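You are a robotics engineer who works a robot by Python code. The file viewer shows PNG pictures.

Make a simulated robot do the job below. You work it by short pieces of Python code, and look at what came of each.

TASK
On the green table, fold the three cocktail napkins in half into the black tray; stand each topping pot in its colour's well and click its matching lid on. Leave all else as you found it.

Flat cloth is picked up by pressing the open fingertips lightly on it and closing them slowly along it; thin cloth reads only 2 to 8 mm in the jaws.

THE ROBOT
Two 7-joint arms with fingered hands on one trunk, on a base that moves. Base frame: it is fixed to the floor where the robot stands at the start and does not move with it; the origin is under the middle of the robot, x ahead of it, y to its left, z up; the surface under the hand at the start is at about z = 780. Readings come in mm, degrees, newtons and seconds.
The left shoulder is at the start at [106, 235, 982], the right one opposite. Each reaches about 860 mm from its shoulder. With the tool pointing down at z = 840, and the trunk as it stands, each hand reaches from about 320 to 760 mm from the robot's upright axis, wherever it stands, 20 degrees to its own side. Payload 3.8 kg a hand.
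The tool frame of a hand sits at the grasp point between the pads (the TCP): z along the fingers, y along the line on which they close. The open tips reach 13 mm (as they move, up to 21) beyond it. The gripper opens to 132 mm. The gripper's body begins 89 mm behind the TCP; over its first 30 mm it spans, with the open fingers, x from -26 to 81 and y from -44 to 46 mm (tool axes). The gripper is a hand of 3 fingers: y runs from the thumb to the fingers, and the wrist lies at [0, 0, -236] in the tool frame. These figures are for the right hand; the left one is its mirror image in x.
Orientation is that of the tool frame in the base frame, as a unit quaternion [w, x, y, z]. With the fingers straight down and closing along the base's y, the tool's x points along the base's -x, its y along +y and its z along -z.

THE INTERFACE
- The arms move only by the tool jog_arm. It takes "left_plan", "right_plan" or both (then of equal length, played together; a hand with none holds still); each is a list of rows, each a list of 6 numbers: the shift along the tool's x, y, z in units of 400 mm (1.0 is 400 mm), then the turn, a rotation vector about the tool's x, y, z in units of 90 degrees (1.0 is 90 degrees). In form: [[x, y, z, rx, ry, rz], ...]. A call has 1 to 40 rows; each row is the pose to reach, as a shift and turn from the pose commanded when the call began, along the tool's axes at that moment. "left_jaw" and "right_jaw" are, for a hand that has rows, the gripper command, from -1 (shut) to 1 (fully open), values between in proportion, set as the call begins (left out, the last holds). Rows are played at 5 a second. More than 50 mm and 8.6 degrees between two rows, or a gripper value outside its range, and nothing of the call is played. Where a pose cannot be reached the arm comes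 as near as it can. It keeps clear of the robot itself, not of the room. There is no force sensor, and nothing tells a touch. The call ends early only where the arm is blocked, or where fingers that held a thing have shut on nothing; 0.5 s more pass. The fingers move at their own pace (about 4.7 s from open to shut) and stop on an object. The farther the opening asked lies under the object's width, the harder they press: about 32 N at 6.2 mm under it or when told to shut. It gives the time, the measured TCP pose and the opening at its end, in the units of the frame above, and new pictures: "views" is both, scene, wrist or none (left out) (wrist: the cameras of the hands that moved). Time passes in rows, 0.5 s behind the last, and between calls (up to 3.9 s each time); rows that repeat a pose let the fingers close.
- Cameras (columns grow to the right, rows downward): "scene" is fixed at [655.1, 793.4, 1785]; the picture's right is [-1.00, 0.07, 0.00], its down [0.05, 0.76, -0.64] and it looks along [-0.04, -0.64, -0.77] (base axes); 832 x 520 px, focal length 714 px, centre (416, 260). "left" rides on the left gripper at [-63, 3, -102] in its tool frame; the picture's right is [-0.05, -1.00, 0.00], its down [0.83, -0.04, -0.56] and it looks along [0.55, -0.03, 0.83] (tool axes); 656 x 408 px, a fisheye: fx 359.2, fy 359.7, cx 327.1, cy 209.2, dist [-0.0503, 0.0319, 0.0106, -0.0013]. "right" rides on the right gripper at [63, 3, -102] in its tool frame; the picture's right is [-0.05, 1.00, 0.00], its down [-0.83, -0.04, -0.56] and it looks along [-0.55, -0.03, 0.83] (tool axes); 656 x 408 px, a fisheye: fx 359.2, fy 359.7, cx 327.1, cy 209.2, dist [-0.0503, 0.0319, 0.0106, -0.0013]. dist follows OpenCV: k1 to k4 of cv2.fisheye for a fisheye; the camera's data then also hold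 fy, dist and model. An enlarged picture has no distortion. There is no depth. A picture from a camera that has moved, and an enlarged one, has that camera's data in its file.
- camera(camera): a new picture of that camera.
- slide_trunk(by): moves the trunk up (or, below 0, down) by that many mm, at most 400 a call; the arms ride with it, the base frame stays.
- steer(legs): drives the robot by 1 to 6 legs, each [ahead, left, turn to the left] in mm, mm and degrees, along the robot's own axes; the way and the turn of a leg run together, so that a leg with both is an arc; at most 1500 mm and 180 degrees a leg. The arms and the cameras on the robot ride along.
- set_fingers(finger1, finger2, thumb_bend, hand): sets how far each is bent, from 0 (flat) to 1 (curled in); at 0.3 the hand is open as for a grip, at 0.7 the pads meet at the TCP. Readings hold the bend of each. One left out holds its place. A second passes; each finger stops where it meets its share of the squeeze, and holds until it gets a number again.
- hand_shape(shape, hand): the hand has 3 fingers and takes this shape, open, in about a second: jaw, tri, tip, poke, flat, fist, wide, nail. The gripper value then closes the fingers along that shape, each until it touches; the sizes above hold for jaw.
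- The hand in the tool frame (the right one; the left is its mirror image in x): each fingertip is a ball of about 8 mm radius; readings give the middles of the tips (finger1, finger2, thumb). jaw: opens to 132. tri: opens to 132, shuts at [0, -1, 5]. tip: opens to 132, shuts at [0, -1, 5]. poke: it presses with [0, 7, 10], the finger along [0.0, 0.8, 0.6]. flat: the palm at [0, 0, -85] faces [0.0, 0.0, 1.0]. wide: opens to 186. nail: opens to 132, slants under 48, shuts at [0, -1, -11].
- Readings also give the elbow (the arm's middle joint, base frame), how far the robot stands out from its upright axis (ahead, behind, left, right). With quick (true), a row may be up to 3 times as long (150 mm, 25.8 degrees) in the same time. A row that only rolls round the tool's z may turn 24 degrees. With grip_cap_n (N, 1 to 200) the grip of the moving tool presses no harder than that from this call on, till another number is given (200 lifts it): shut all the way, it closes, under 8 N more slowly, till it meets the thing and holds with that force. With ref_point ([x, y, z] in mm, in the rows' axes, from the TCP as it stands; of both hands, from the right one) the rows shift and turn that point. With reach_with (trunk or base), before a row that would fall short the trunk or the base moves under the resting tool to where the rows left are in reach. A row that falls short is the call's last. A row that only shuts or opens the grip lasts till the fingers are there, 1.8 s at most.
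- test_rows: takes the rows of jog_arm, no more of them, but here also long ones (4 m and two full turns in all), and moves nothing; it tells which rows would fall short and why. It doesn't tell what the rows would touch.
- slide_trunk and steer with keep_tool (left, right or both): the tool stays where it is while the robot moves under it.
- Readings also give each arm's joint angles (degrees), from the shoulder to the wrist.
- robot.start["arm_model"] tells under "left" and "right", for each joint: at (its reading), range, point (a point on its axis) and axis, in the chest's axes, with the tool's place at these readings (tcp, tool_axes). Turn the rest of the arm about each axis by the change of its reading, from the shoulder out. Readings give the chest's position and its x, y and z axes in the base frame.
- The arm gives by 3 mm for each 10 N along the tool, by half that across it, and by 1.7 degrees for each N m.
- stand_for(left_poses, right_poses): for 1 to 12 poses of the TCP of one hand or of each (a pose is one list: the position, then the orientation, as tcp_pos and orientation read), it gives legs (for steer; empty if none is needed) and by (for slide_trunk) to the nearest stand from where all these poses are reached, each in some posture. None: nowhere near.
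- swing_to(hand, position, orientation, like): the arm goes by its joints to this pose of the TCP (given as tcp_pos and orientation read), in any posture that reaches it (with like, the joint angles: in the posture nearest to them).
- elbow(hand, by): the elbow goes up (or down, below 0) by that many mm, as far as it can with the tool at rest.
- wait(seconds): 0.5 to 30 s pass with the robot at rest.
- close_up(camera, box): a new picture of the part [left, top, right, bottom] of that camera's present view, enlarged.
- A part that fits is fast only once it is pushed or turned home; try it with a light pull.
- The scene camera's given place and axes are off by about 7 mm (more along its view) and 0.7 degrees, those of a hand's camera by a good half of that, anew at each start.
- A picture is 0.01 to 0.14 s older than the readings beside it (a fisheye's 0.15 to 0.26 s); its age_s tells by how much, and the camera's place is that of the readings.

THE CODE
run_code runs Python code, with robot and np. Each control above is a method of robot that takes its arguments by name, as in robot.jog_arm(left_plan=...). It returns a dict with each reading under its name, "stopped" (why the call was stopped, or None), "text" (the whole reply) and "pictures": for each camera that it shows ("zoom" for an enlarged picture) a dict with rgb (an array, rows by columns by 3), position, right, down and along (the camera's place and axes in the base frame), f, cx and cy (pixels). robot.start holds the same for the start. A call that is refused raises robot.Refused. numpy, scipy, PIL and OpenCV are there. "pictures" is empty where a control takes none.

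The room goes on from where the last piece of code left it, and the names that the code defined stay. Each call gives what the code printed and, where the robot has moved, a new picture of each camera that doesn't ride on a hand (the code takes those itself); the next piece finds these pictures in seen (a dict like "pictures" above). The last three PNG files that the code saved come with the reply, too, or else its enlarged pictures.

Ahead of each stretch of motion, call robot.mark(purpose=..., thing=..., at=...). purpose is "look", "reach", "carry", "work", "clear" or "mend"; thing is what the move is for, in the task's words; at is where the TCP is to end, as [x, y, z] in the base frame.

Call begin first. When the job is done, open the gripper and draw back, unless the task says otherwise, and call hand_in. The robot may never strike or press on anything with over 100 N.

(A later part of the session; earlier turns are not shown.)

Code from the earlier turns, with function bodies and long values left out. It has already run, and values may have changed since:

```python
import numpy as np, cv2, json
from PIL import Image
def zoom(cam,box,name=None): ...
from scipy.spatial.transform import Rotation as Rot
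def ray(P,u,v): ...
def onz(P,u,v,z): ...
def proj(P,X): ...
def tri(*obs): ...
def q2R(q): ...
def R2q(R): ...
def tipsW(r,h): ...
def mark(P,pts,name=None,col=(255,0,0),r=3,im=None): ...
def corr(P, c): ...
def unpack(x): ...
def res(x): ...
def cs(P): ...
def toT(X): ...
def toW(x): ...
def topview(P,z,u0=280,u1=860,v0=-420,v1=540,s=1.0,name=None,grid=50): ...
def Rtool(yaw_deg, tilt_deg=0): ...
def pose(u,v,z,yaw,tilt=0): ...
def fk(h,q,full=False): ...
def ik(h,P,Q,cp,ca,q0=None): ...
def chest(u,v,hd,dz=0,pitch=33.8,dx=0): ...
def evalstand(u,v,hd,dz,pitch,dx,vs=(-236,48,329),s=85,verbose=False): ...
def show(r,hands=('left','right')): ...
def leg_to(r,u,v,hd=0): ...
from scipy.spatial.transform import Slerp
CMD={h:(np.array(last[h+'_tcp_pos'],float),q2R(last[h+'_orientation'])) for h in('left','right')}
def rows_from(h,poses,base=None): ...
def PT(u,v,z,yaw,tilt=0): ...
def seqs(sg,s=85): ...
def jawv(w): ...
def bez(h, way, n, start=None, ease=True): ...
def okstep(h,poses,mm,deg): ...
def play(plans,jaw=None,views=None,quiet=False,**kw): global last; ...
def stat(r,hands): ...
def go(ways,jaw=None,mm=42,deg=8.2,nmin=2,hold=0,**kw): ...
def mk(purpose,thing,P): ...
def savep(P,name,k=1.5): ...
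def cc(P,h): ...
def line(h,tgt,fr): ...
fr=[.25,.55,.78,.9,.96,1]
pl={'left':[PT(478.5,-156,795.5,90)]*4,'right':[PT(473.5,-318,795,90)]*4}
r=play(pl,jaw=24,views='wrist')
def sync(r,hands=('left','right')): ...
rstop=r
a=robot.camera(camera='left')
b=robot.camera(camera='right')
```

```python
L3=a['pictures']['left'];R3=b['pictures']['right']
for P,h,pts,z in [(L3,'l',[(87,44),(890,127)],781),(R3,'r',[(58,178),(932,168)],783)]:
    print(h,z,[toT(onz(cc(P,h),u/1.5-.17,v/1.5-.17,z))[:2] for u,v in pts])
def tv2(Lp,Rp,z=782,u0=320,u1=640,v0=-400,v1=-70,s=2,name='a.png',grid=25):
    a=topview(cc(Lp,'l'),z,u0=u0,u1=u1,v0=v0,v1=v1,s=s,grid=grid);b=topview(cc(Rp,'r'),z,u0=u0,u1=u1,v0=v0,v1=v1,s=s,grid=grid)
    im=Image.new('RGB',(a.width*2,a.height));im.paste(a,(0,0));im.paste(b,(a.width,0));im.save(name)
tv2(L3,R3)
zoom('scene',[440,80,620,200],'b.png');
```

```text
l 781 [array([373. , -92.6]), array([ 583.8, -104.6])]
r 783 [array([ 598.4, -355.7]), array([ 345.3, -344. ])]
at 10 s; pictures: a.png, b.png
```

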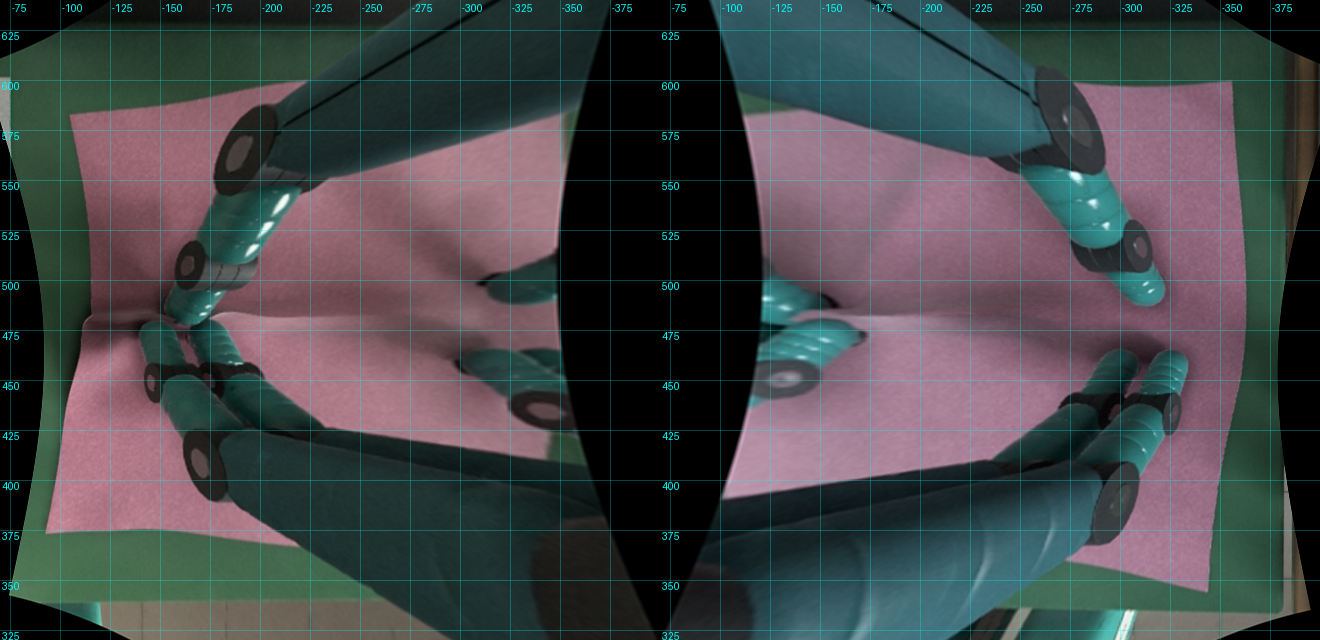

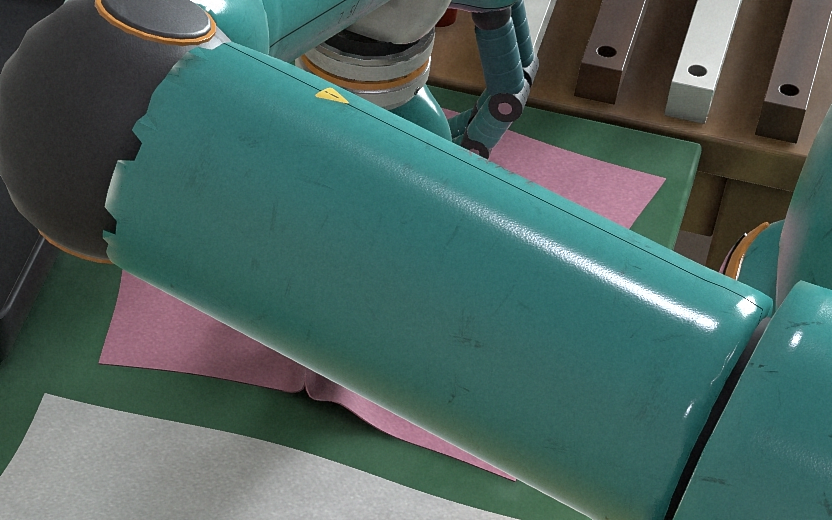

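```python
sync(rstop)
mk('mend','pink cocktail napkin',toW([473.3,-312,797]))
p=[PT(473.3,-317,801,90),PT(473.3,-315,805,90),PT(473.3,-313,806,90),PT(473.3,-312,806,90),PT(473.3,-312,804,90),PT(473.3,-312,800,90),PT(473.3,-312,796,90),PT(473.3,-312,792.3,90)]
r=play({'right':p},jaw=50)
if not r['stopped']:
    r=play({'left':[CMD['left']]*10,'right':[CMD['right']]*10},jaw=0,views='wrist')
    savep(r['pictures']['left'],'a.png');savep(r['pictures']['right'],'b.png')
```

```text
t12.6 right T [ 473.1 -311.4  797. ] err [-0.2  0.6  4.7] ang [-0.2 -0.  -0.3] w 51.4 tips [[11.8, 34.2, 4.4], [-11.8, 34.1, 4.1], [0.0, -34.7, 3.4]] q [71.9, 94.5, -55.3, 136.3, 85.3, -77.0, -116.8]
STOPPED stopped in row 2 (right hand): the held thing left the tool; the commanded pose is now the measured one
t: 14.0
left_tcp_pos: [380.7, -328.3, 796.0]
left_orientation: [0.001, -0.552, 0.834, 0.0]
left_grip_width: 4.6
left_shape: jaw
left_bend: [0.71, 0.72, 0.71]
left_fingertips: [[-12.3, 6.0, 3.1], [12.2, 5.7, 3.4], [-0.2, -3.8, 0.9]]
left_joint angles: [123.7, 16.2, -90.7, 93.7, -84.9, 73.5, 102.4]
left_elbow: [522.0, -79.2, 1115.0]
right_tcp_pos: [316.0, -470.7, 792.5]
right_orientation: [-0.001, -0.552, 0.834, -0.001]
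right_grip_width: 19.3
right_shape: jaw
right_bend: [0.71, 0.71, 0.67]
right_fingertips: [[12.4, 8.1, 0.2], [-12.4, 7.9, 0.1], [-0.1, -2.9, -5.1]]
right_joint angles: [71.5, 94.3, -55.7, 136.3, 84.5, -76.7, -116.7]
right_elbow: [76.9, -635.1, 1099.9]
left joints allow a turn about the tool's z of: [270.0, -70.0]
right joints allow a turn about the tool's z of: [290.0, -50.0]
trunk travel left (down, up): [-380.0, 102.0]
robot x, y, heading: [97.8, -57.6, -22.4]
stands out: [460.0, 280.0, 310.0, 610.0]
chest position: [135.8, -76.0, 1079.1]
chest axes: [[0.8271, -0.3464, -0.4426], [0.3863, 0.9224, -0.0001], [0.4083, -0.1709, 0.8967]]
stopped in row 2 (right hand): the held thing left the tool; the commanded pose is now the measured one
t14.0 left T [ 478.  -155.6  796. ] err [0.2 0.1 0.6] ang [ 0.  -0.2 -0. ] w 4.6 tips [[-12.3, 6.0, 3.1], [12.2, 5.7, 3.4], [-0.2, -3.8, 0.9]] q [123.7, 16.2, -90.7, 93.7, -84.9, 73.5, 102.4]
t14.0 right T [ 473.4 -311.9  792.5] err [0.1 0.1 0.2] ang [-0.2 -0.  -0.3] w 19.3 tips [[12.4, 8.1, 0.2], [-12.4, 7.9, 0.1], [-0.1, -2.9, -5.1]] q [71.5, 94.3, -55.7, 136.3, 84.5, -76.7, -116.7]
at 14 s; pictures: scene, a.png, b.png
```

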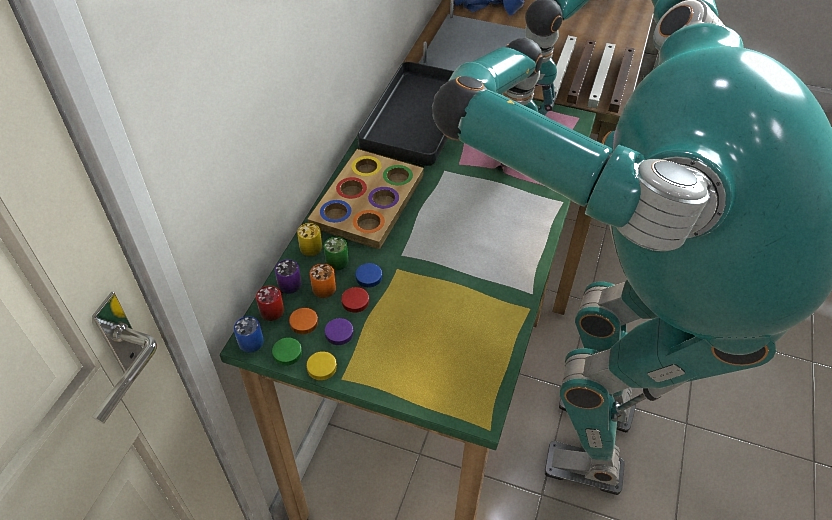

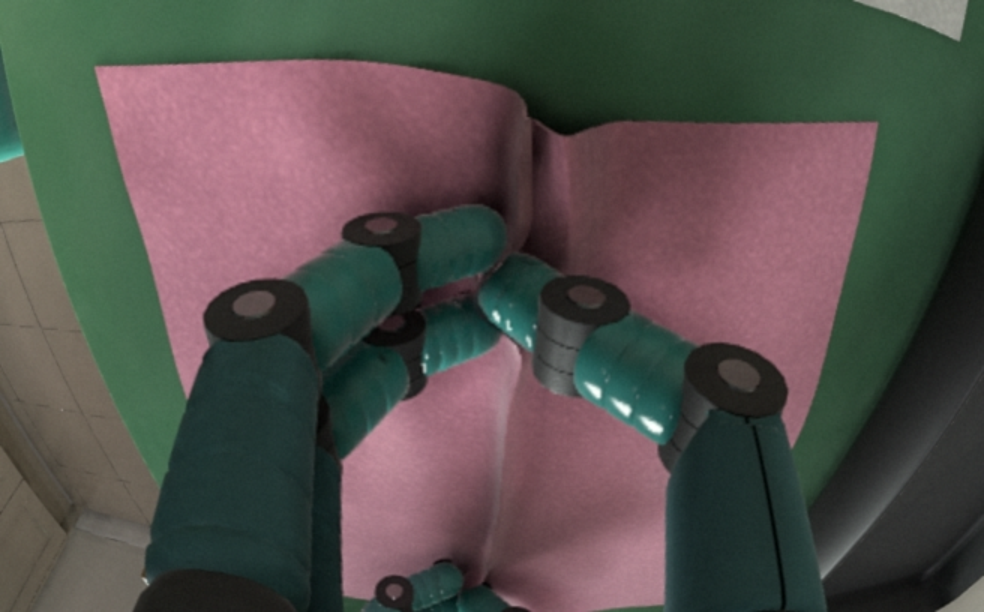

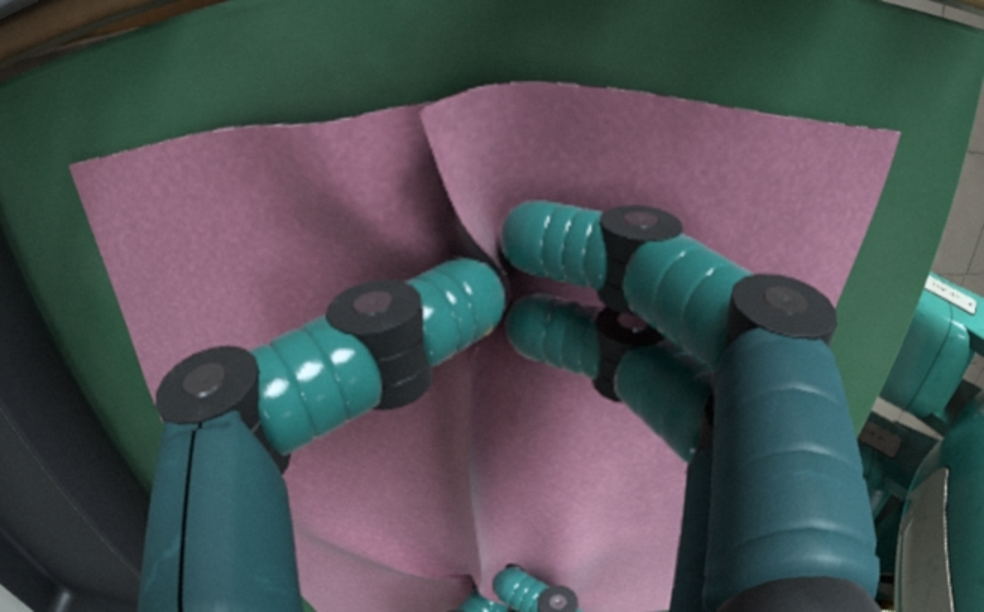

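```python
sync(r)
r=robot.wait(seconds=0.5);last=r;stat(r,['left','right'])
L4=robot.camera(camera='left')['pictures']['left'];R4=robot.camera(camera='right')['pictures']['right']
tv2(L4,R4,name='c.png')
zoom('left',[240,80,440,280],'a.png');zoom('right',[240,80,440,280],'b.png');
```

```text
t15.0 left T [ 477.8 -155.7  796.2] err [-0.2 -0.1  0.2] ang [-0.1  0.1  0. ] w 4.6 tips [[-12.3, 6.0, 3.1], [12.2, 5.7, 3.4], [-0.2, -3.8, 0.9]] q [123.7, 16.2, -90.7, 93.8, -84.9, 73.5, 102.4]
t15.0 right T [ 473.2 -312.1  793.5] err [-0.2 -0.2  1. ] ang [-0.1 -0.1  0. ] w 8.4 tips [[11.6, 5.7, 2.5], [-12.2, 5.6, 1.5], [-0.3, -4.2, -0.6]] q [71.6, 94.4, -55.6, 136.4, 84.6, -76.8, -116.6]
at 15 s; pictures: scene, c.png, a.png, b.png
```

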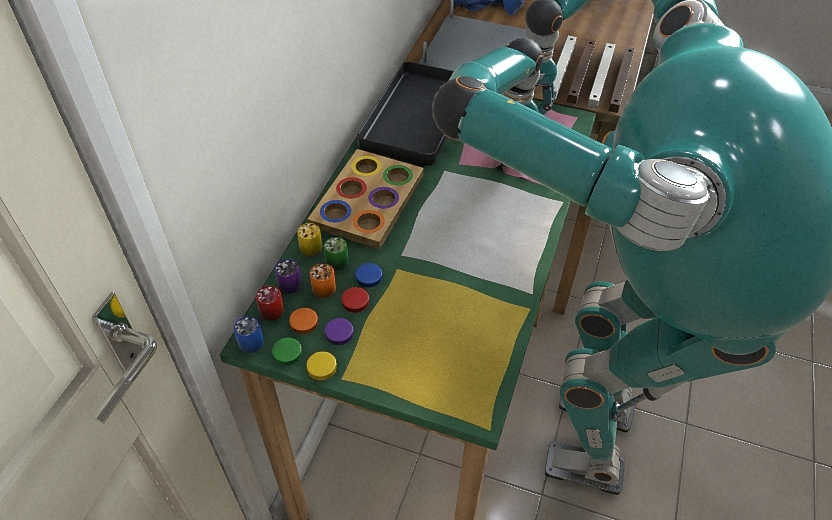

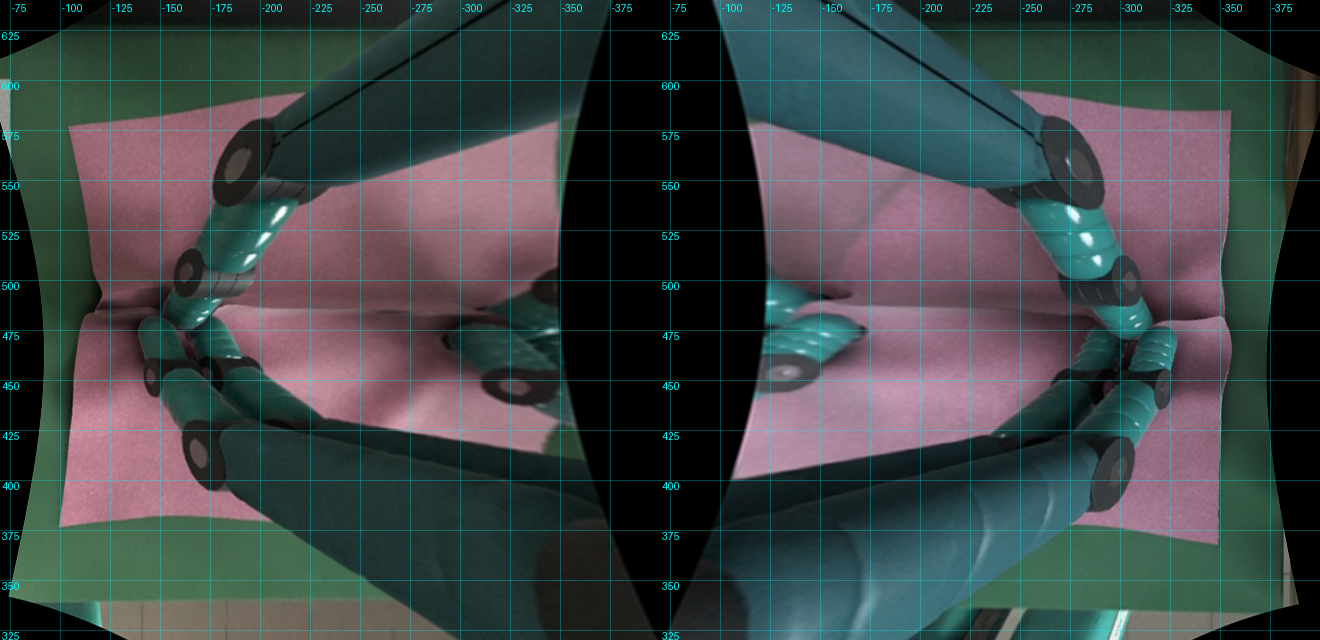

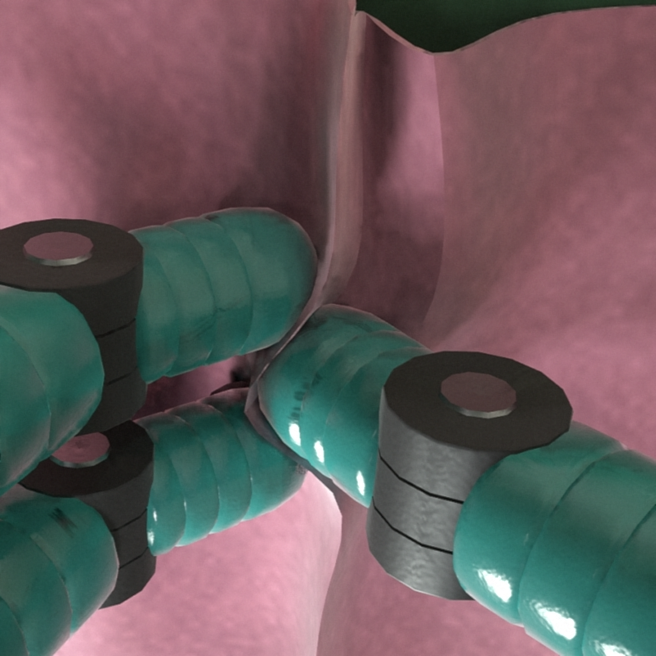

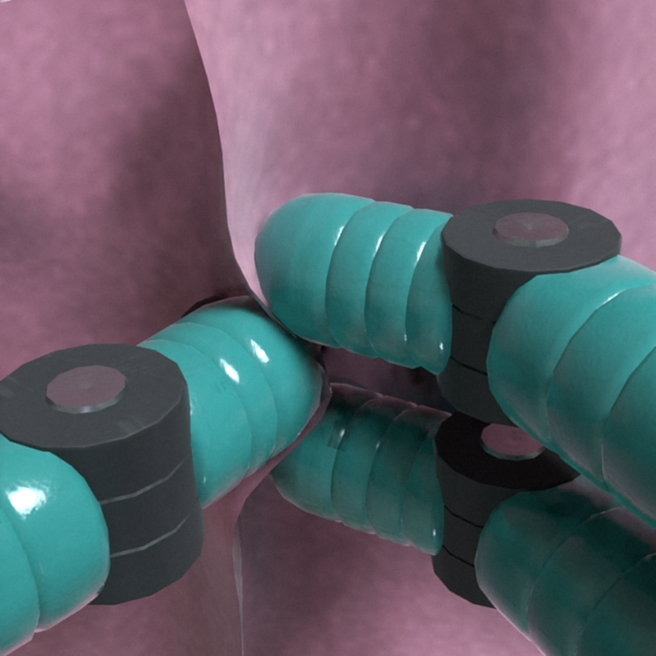

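```python
mk('carry','pink cocktail napkin',toW([475,-312,835]))
fr=[.08,.22,.42,.65,.87,1]
r=play({'left':line('left',PT(478,-155.6,836,90),fr),'right':line('right',PT(474,-312,835,90),fr)},views='wrist')
savep(r['pictures']['left'],'a.png');savep(r['pictures']['right'],'b.png')
```

```text
t16.7 left T [ 478.3 -156.   836.9] err [ 0.3 -0.4  0.9] ang [ 0.  -0.  -0.3] w 4.6 tips [[-12.3, 6.0, 3.1], [12.2, 5.7, 3.4], [-0.2, -3.8, 0.9]] q [126.9, 18.0, -87.4, 94.6, -81.3, 76.7, 101.8]
t16.7 right T [ 473.7 -312.3  834.9] err [-0.3 -0.3 -0.1] ang [-0.1 -0.1 -0.3] w 4.8 tips [[11.9, 5.1, 2.9], [-11.6, 5.2, 3.1], [-0.3, -4.2, -0.6]] q [75.5, 97.5, -51.7, 137.2, 92.1, -80.1, -118.0]
at 17 s; pictures: scene, a.png, b.png
```

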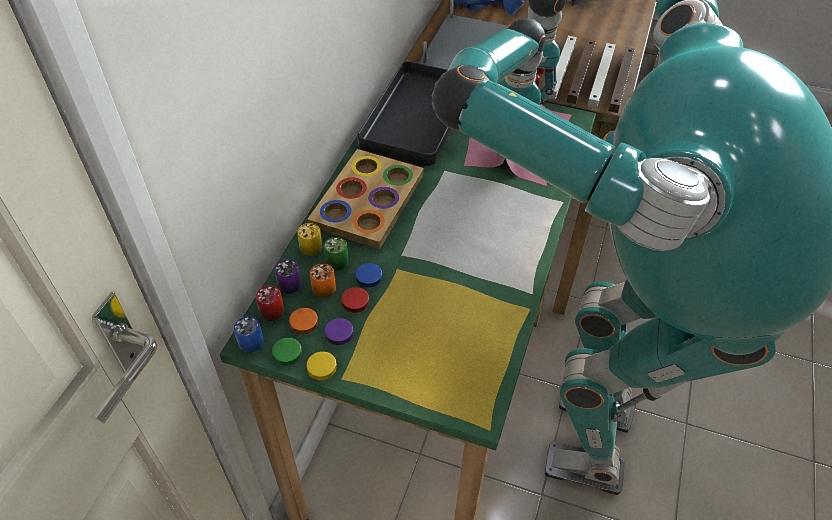

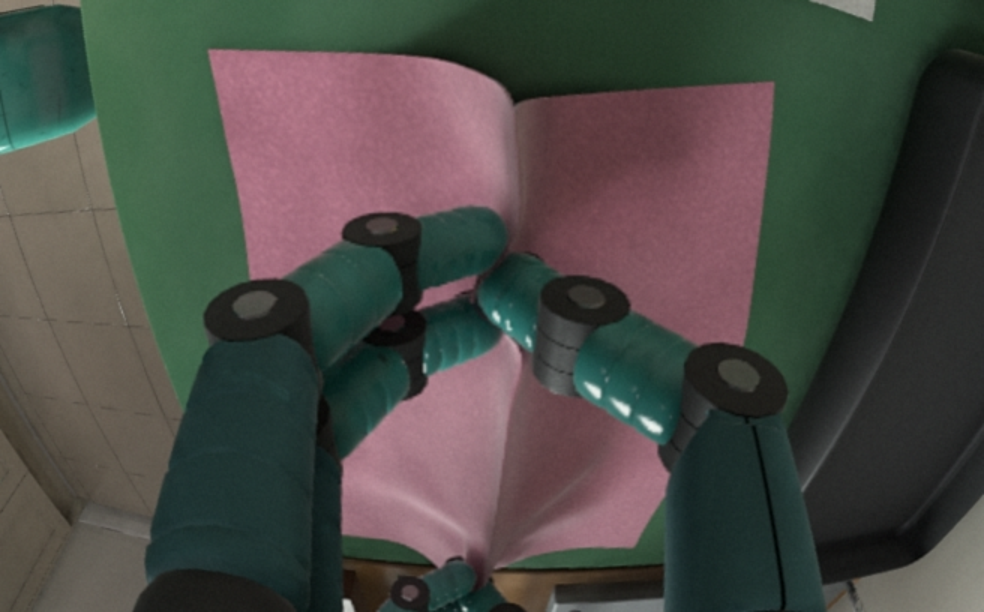

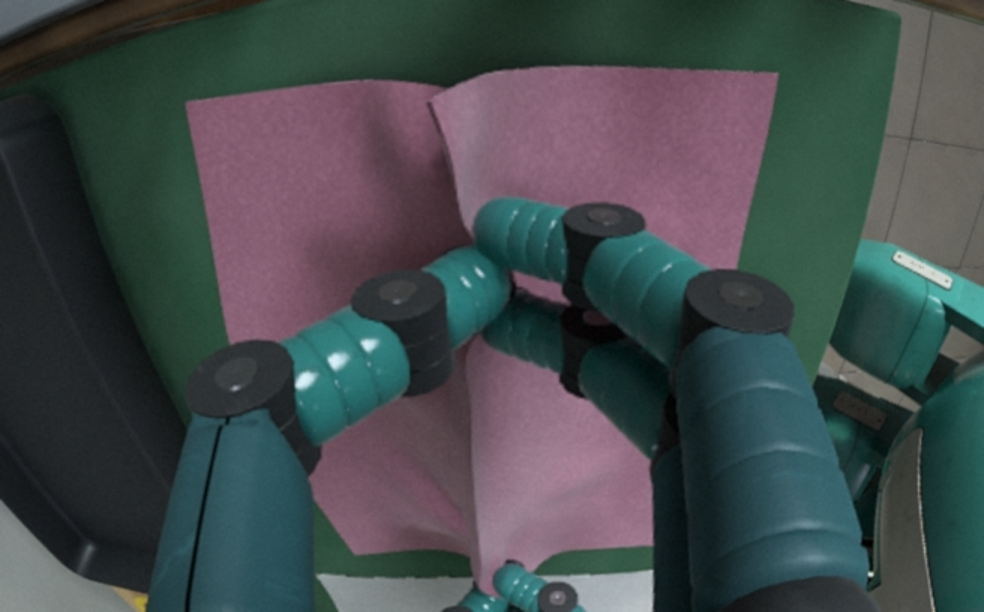

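```python
Rp=r['pictures']['right']
def tool_pt(P,r,h,u,v,x):
    o,d=ray(cc(P,h),u,v);R=q2R(r[h+'_orientation']);o=R.T@(o-np.array(r[h+'_tcp_pos']));d=R.T@d
    return o+d*(x-o[0])/d[0]
for n,u,v,x in [('fDIP',602,215,22),('fPIP',741,293,23),('tDIP',397,292,10),('tPIP',235,373,11)]: print(n,tool_pt(Rp,r,'right',u/1.5,v/1.5,x))
mk('carry','pink cocktail napkin',toW([715,-309,955]))
def both(u,dv,z,tilt,vl=-155.6,vr=-312,du=(2,-2)):
    return {'left':PT(u+du[0],vl+dv,z,90,tilt),'right':PT(u+du[1],vr+dv,z,90,tilt)}
def ways(lst): return {h:[w[h] for w in lst] for h in('left','right')}
r=go(ways([both(477,0,905,0),both(520,1,955,3),both(620,2,962,10),both(715,3,955,18)]),mm=28,hold=2,views='wrist')
savep(r['pictures']['left'],'a.png');savep(r['pictures']['right'],'b.png')
zoom('scene',[340,20,540,190],'c.png');
```

```text
fDIP [ 22.   20.5 -13.8]
fPIP [ 23.   35.5 -43.8]
tDIP [ 10.  -18.1 -17.6]
tPIP [ 11.  -42.2 -41.9]
t20.7 left T [ 716.8 -152.7  954.9] err [-0.2 -0.1 -0.1] ang [ 0.2  0.2 -0.1] w 4.3 tips [[-12.3, 6.0, 3.1], [12.2, 5.7, 3.4], [-0.2, -3.8, 0.9]] q [134.1, 14.3, -85.8, 51.7, -86.6, 82.6, 66.2]
t20.7 right T [ 713.1 -308.6  954.8] err [ 0.1  0.4 -0.2] ang [0.1 0.1 0. ] w 4.4 tips [[12.0, 6.7, 3.9], [-11.6, 5.2, 3.1], [0.6, -3.3, -0.4]] q [95.7, 75.1, -47.9, 97.2, 81.5, -92.5, -136.5]
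at 22 s; pictures: scene, a.png, b.png, c.png
```

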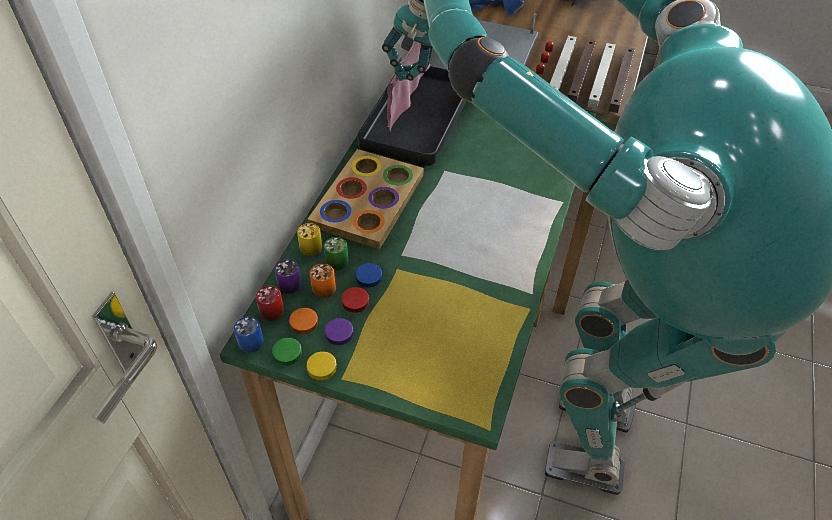

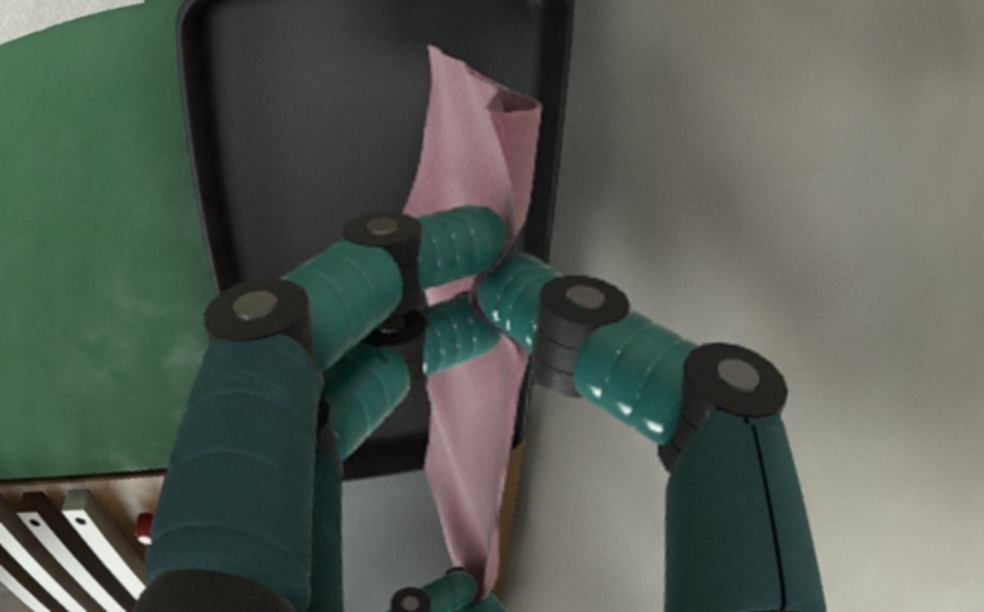

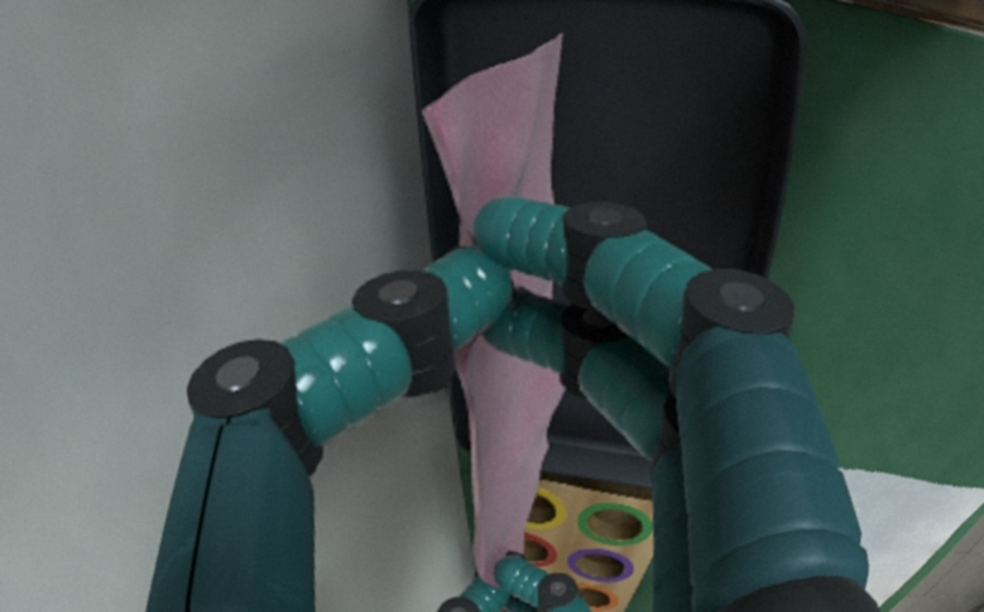

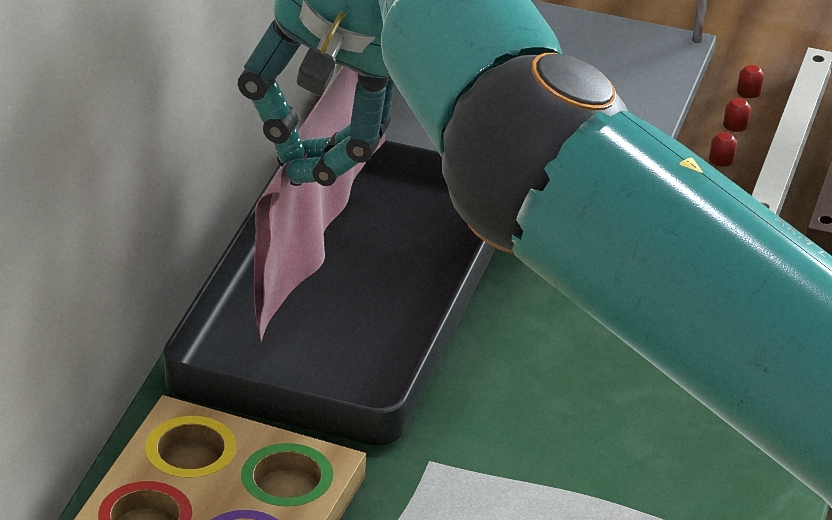

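```python
L5=robot.camera(camera='left')['pictures']['left'];R5=robot.camera(camera='right')['pictures']['right']
Zs=zoom('scene',[340,20,540,190])
X,e=tri((cs(Zs),261,341),(cc(L5,'l'),429/1.5,44/1.5));print(toT(X),e)
X,e=tri((cs(Zs),257,205),(cc(L5,'l'),539/1.5,103/1.5));print(toT(X),e)
X,e=tri((cc(R5,'r'),562/1.5,34/1.5),(cc(L5,'l'),425/1.5,467/1.5));print(toT(X),e)
print(toT(onz(cc(R5,'r'),562/1.5,34/1.5,828)))
zoom('scene',[370,50,450,140],'c.png');savep(L5,'a.png');savep(R5,'b.png')
```

```text
[ 728.4 -108.7  826.9] [1.6, 1.6]
[ 731.1 -112.8  935.9] [2.3, 2.3]
[ 722.7 -354.5  832.6] [1.8, 1.8]
[ 721.7 -354.2  828. ]
at 22 s; pictures: c.png, a.png, b.png
```

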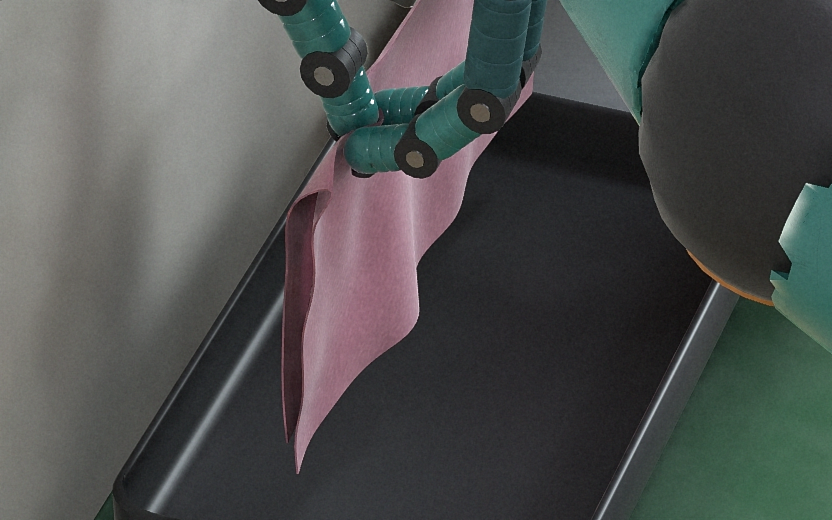

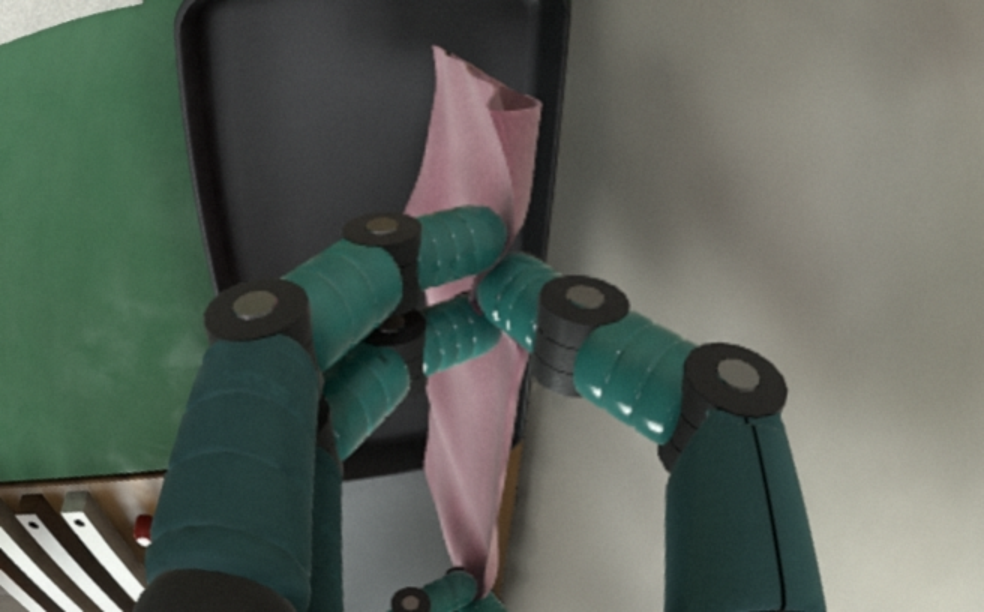

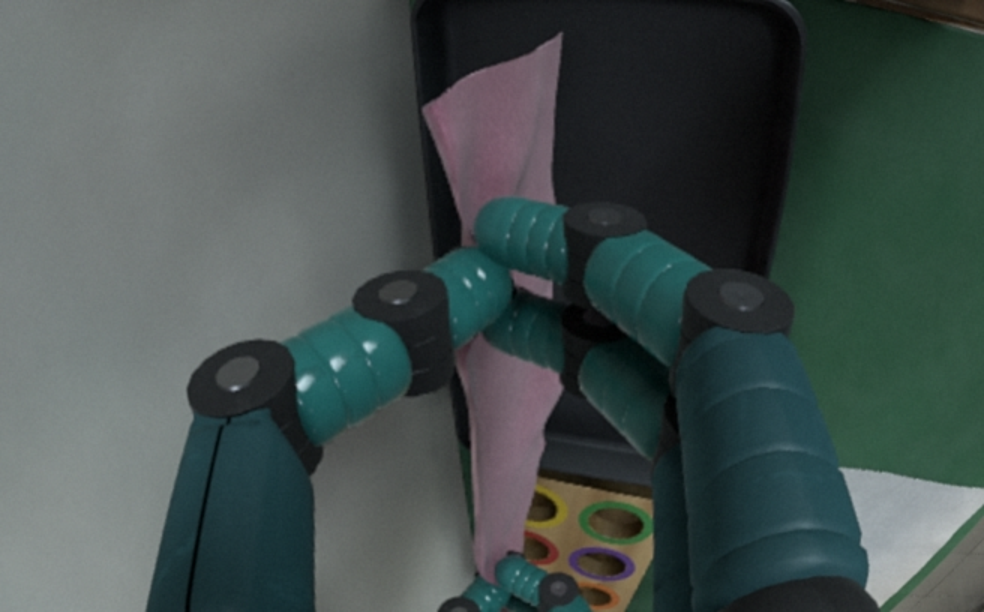

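```python
def laypath(dv,dz=0,**k):
    return [both(750,dv,935+dz,24,**k),both(762,dv,916+dz,25,**k),both(752,dv,903+dz,25,**k),both(731,dv,885+dz,23,**k),both(705,dv,860+dz,18,**k),both(682,dv,835+dz,12,**k),both(664,dv,813+dz,6,**k)]
mk('carry','pink cocktail napkin',both(664,5,813,6)['right'][0])
r=go(ways(laypath(5)),mm=15,deg=4,views='wrist')
savep(r['pictures']['left'],'a.png');savep(r['pictures']['right'],'b.png')
zoom('scene',[340,20,540,190],'c.png');
```

```text
t26.1 left T [ 665.7 -150.9  812.7] err [-0.3 -0.3 -0.3] ang [0.1 0.1 0. ] w 4.3 tips [[-12.3, 6.0, 3.1], [12.2, 5.7, 3.4], [-0.2, -3.8, 0.9]] q [121.2, 12.1, -88.2, 56.0, -85.7, 78.0, 69.7]
t26.1 right T [ 661.7 -306.8  812.8] err [-0.3  0.2 -0.2] ang [0.  0.1 0.1] w 4.3 tips [[11.6, 5.3, 3.5], [-11.6, 5.2, 3.1], [0.6, -3.3, -0.4]] q [83.0, 73.2, -53.7, 100.4, 80.9, -86.0, -134.2]
at 26 s; pictures: scene, a.png, b.png, c.png
```

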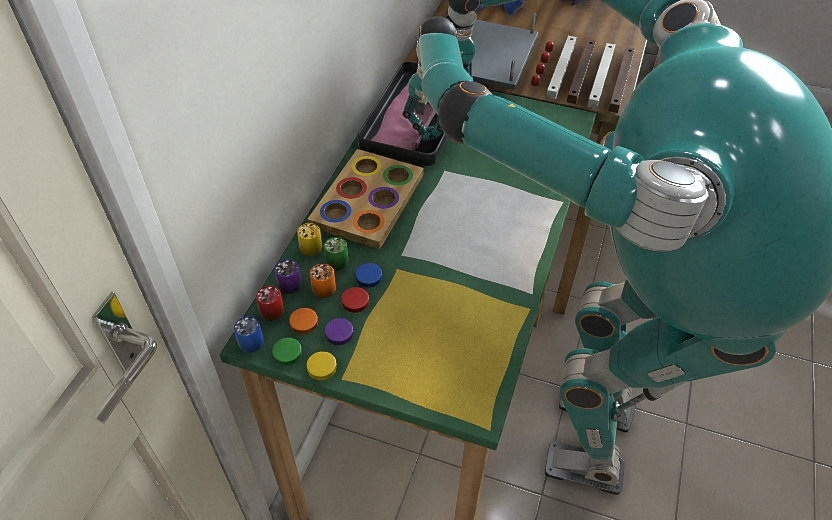

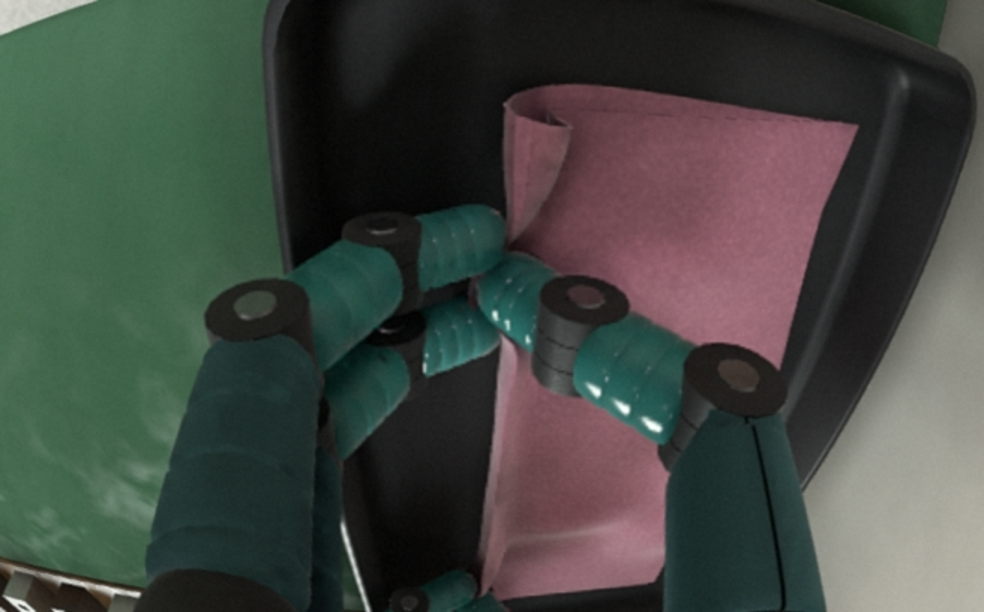

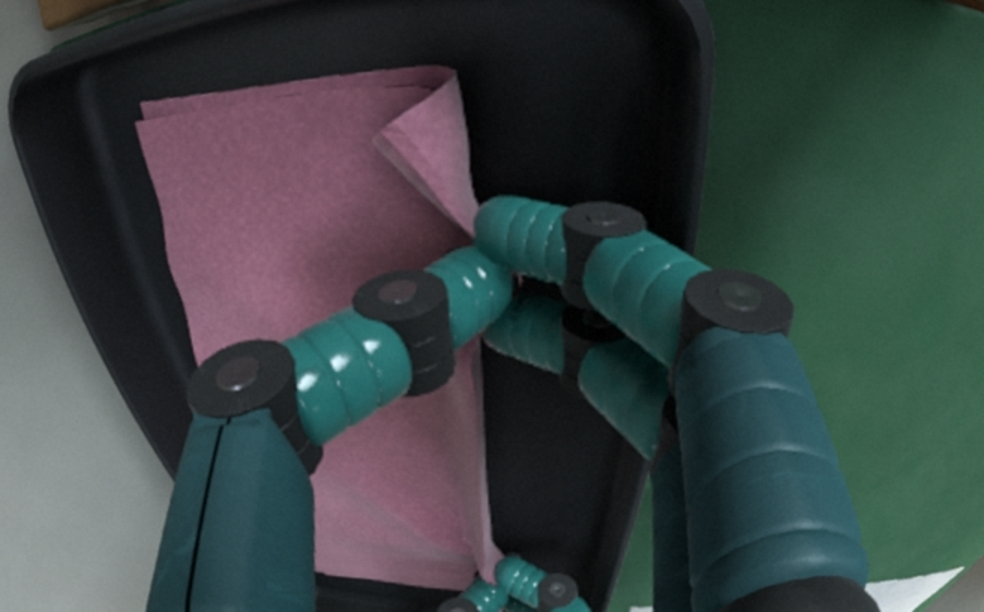

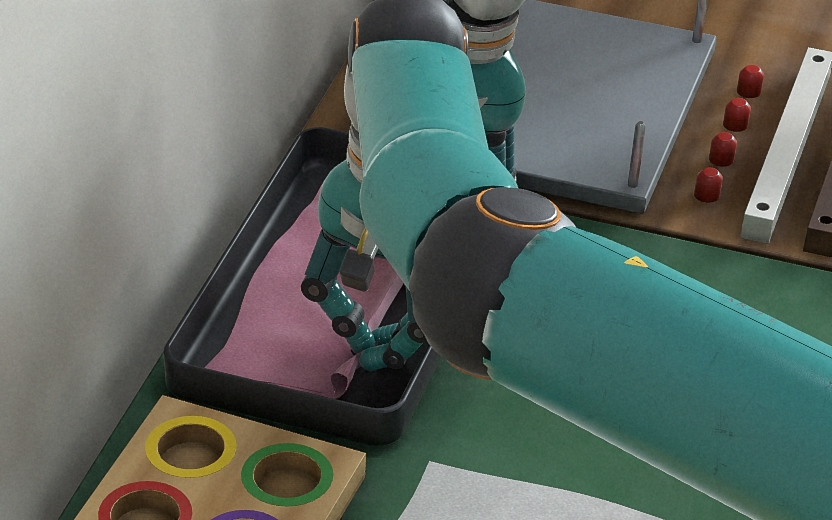

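```python
L6=r['pictures']['left'];R6=r['pictures']['right']
tv2(L6,R6,z=786,u0=590,u1=820,v0=-400,v1=-60,s=2,name='a.png',grid=20)
zoom('scene',[365,95,445,170],'b.png');
Zs=zoom('scene',[340,20,540,190])
```

```text
at 26 s; pictures: a.png, b.png
```

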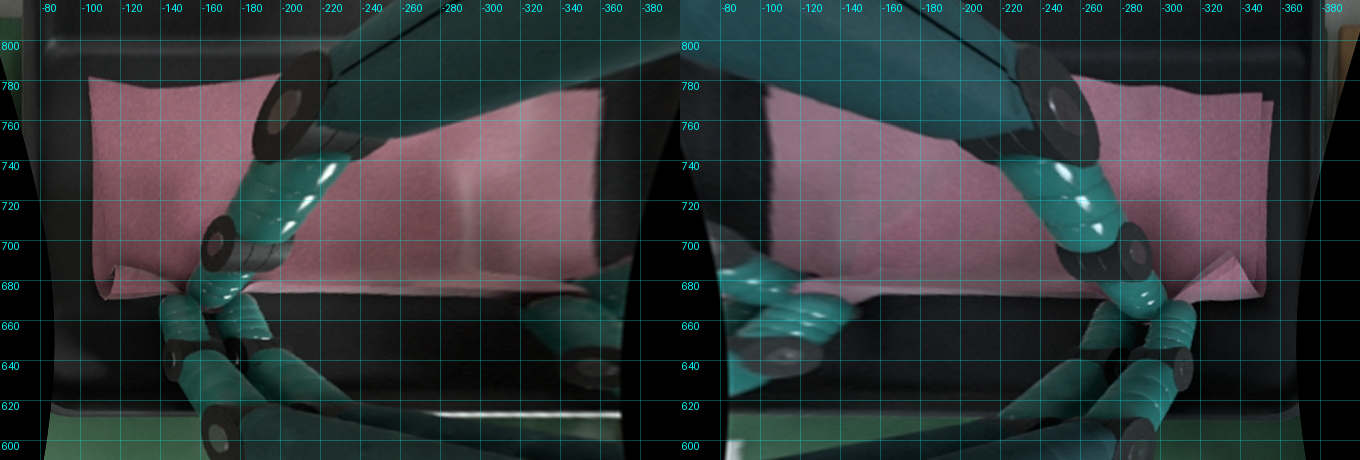

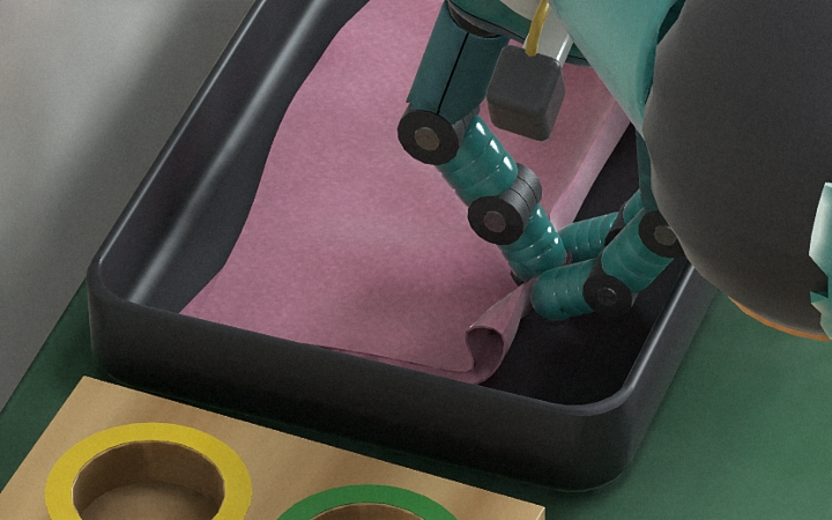

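```python
r=go(ways([both(655.5,5,805,0,du=(1.5,-1.5))]),mm=5,deg=3,views='wrist')
savep(r['pictures']['left'],'a.png');savep(r['pictures']['right'],'b.png')
zoom('scene',[365,95,445,170],'c.png');
```

```text
t27.3 left T [ 656.4 -151.3  805.1] err [-0.6 -0.7  0.1] ang [-0.1  0.1 -0.1] w 4.2 tips [[-12.3, 6.0, 3.1], [12.2, 5.7, 3.4], [-0.2, -3.8, 0.9]] q [119.7, 10.0, -86.5, 50.1, -81.9, 81.0, 64.7]
t27.3 right T [ 653.9 -306.6  805.5] err [-0.1  0.4  0.5] ang [-0.1  0.3  0.2] w 4.2 tips [[11.6, 5.3, 3.5], [-11.6, 5.2, 3.1], [0.6, -3.3, -0.4]] q [84.3, 70.6, -54.7, 95.6, 84.3, -90.4, -136.6]
at 27 s; pictures: scene, a.png, b.png, c.png
```

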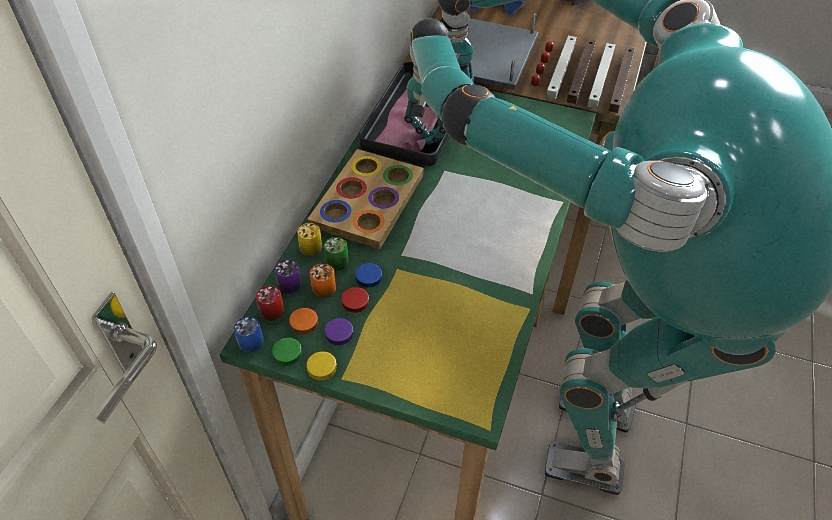

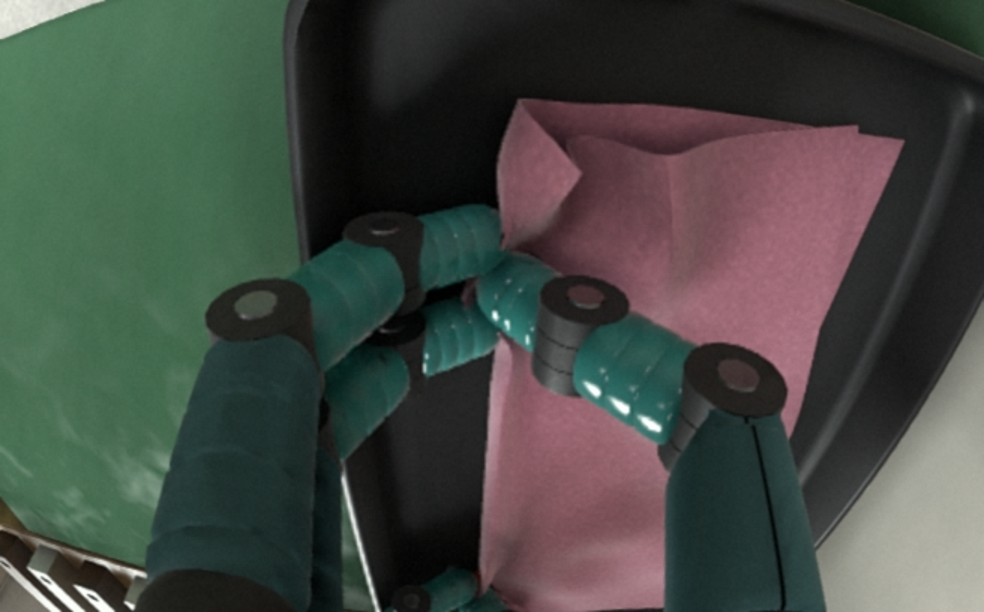

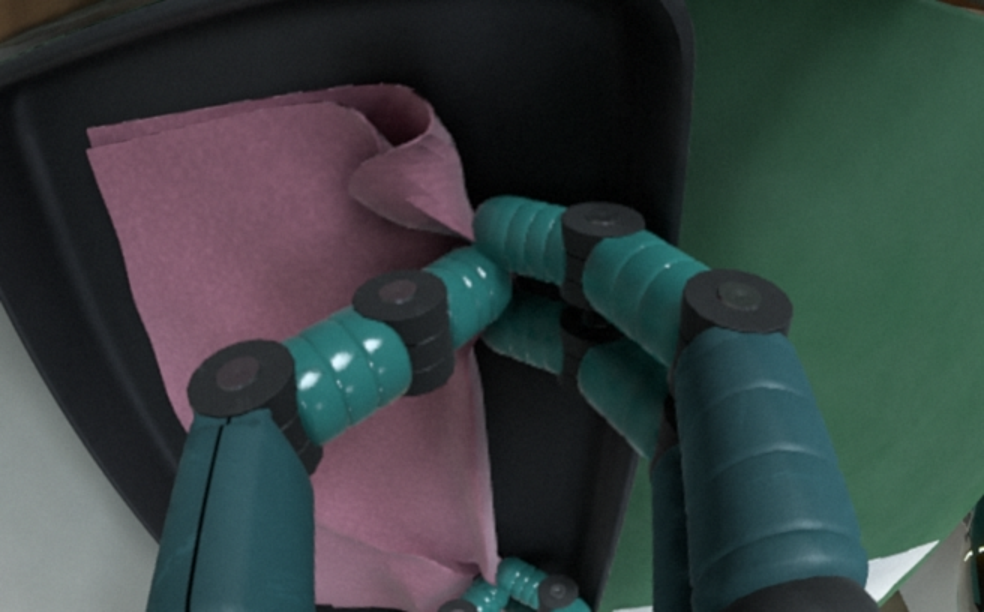

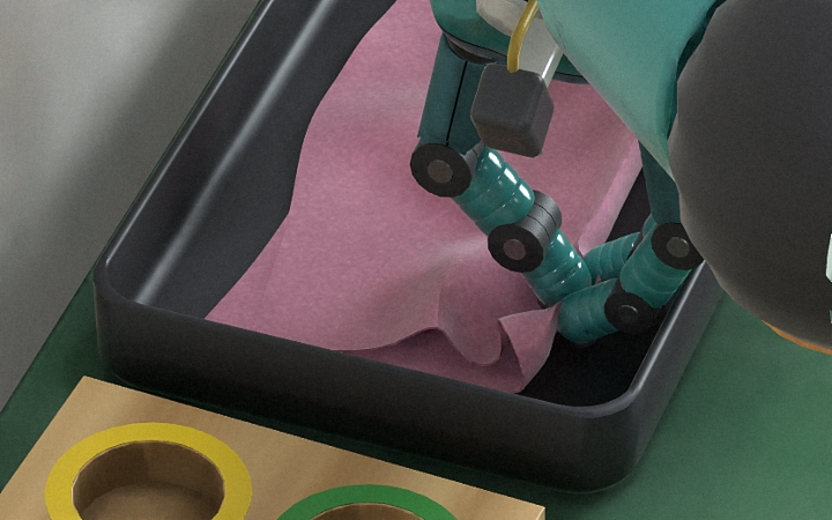

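```python
mk('clear','pink cocktail napkin',CMD['right'][0])
r=robot.set_fingers(thumb_bend=0.62,hand='left');stat(r,['left'])
r=robot.set_fingers(thumb_bend=0.62,hand='right');stat(r,['right']);last=r
def wp(names=('a.png','b.png'),hs=('left','right')):
    o=[]
    for h,n in zip(hs,names):
        P=robot.camera(camera=h)['pictures'][h];savep(P,n);o.append(P)
    return o
wp();zoom('scene',[365,95,445,170],'c.png');
```

```text
t28.1 left T [ 656.9 -150.9  806.1] err [-0.1 -0.3  1.1] ang [-0.1 -0.2  0.1] w 3.4 tips [[-11.9, -11.9, -6.0], [12.1, -10.8, -5.6], [-0.1, -21.9, 4.2]] q [119.7, 10.2, -86.5, 50.4, -82.0, 80.9, 64.9]
t29.0 right T [ 653.3 -307.1  805. ] err [-0.7 -0.1  0. ] ang [-0.2  0.1  0.2] w 3.7 tips [[11.4, -12.0, -6.9], [-12.2, -13.0, -6.7], [0.2, -21.8, 4.3]] q [84.1, 70.7, -54.7, 95.8, 84.2, -90.2, -136.5]
at 29 s; pictures: scene, a.png, b.png, c.png
```

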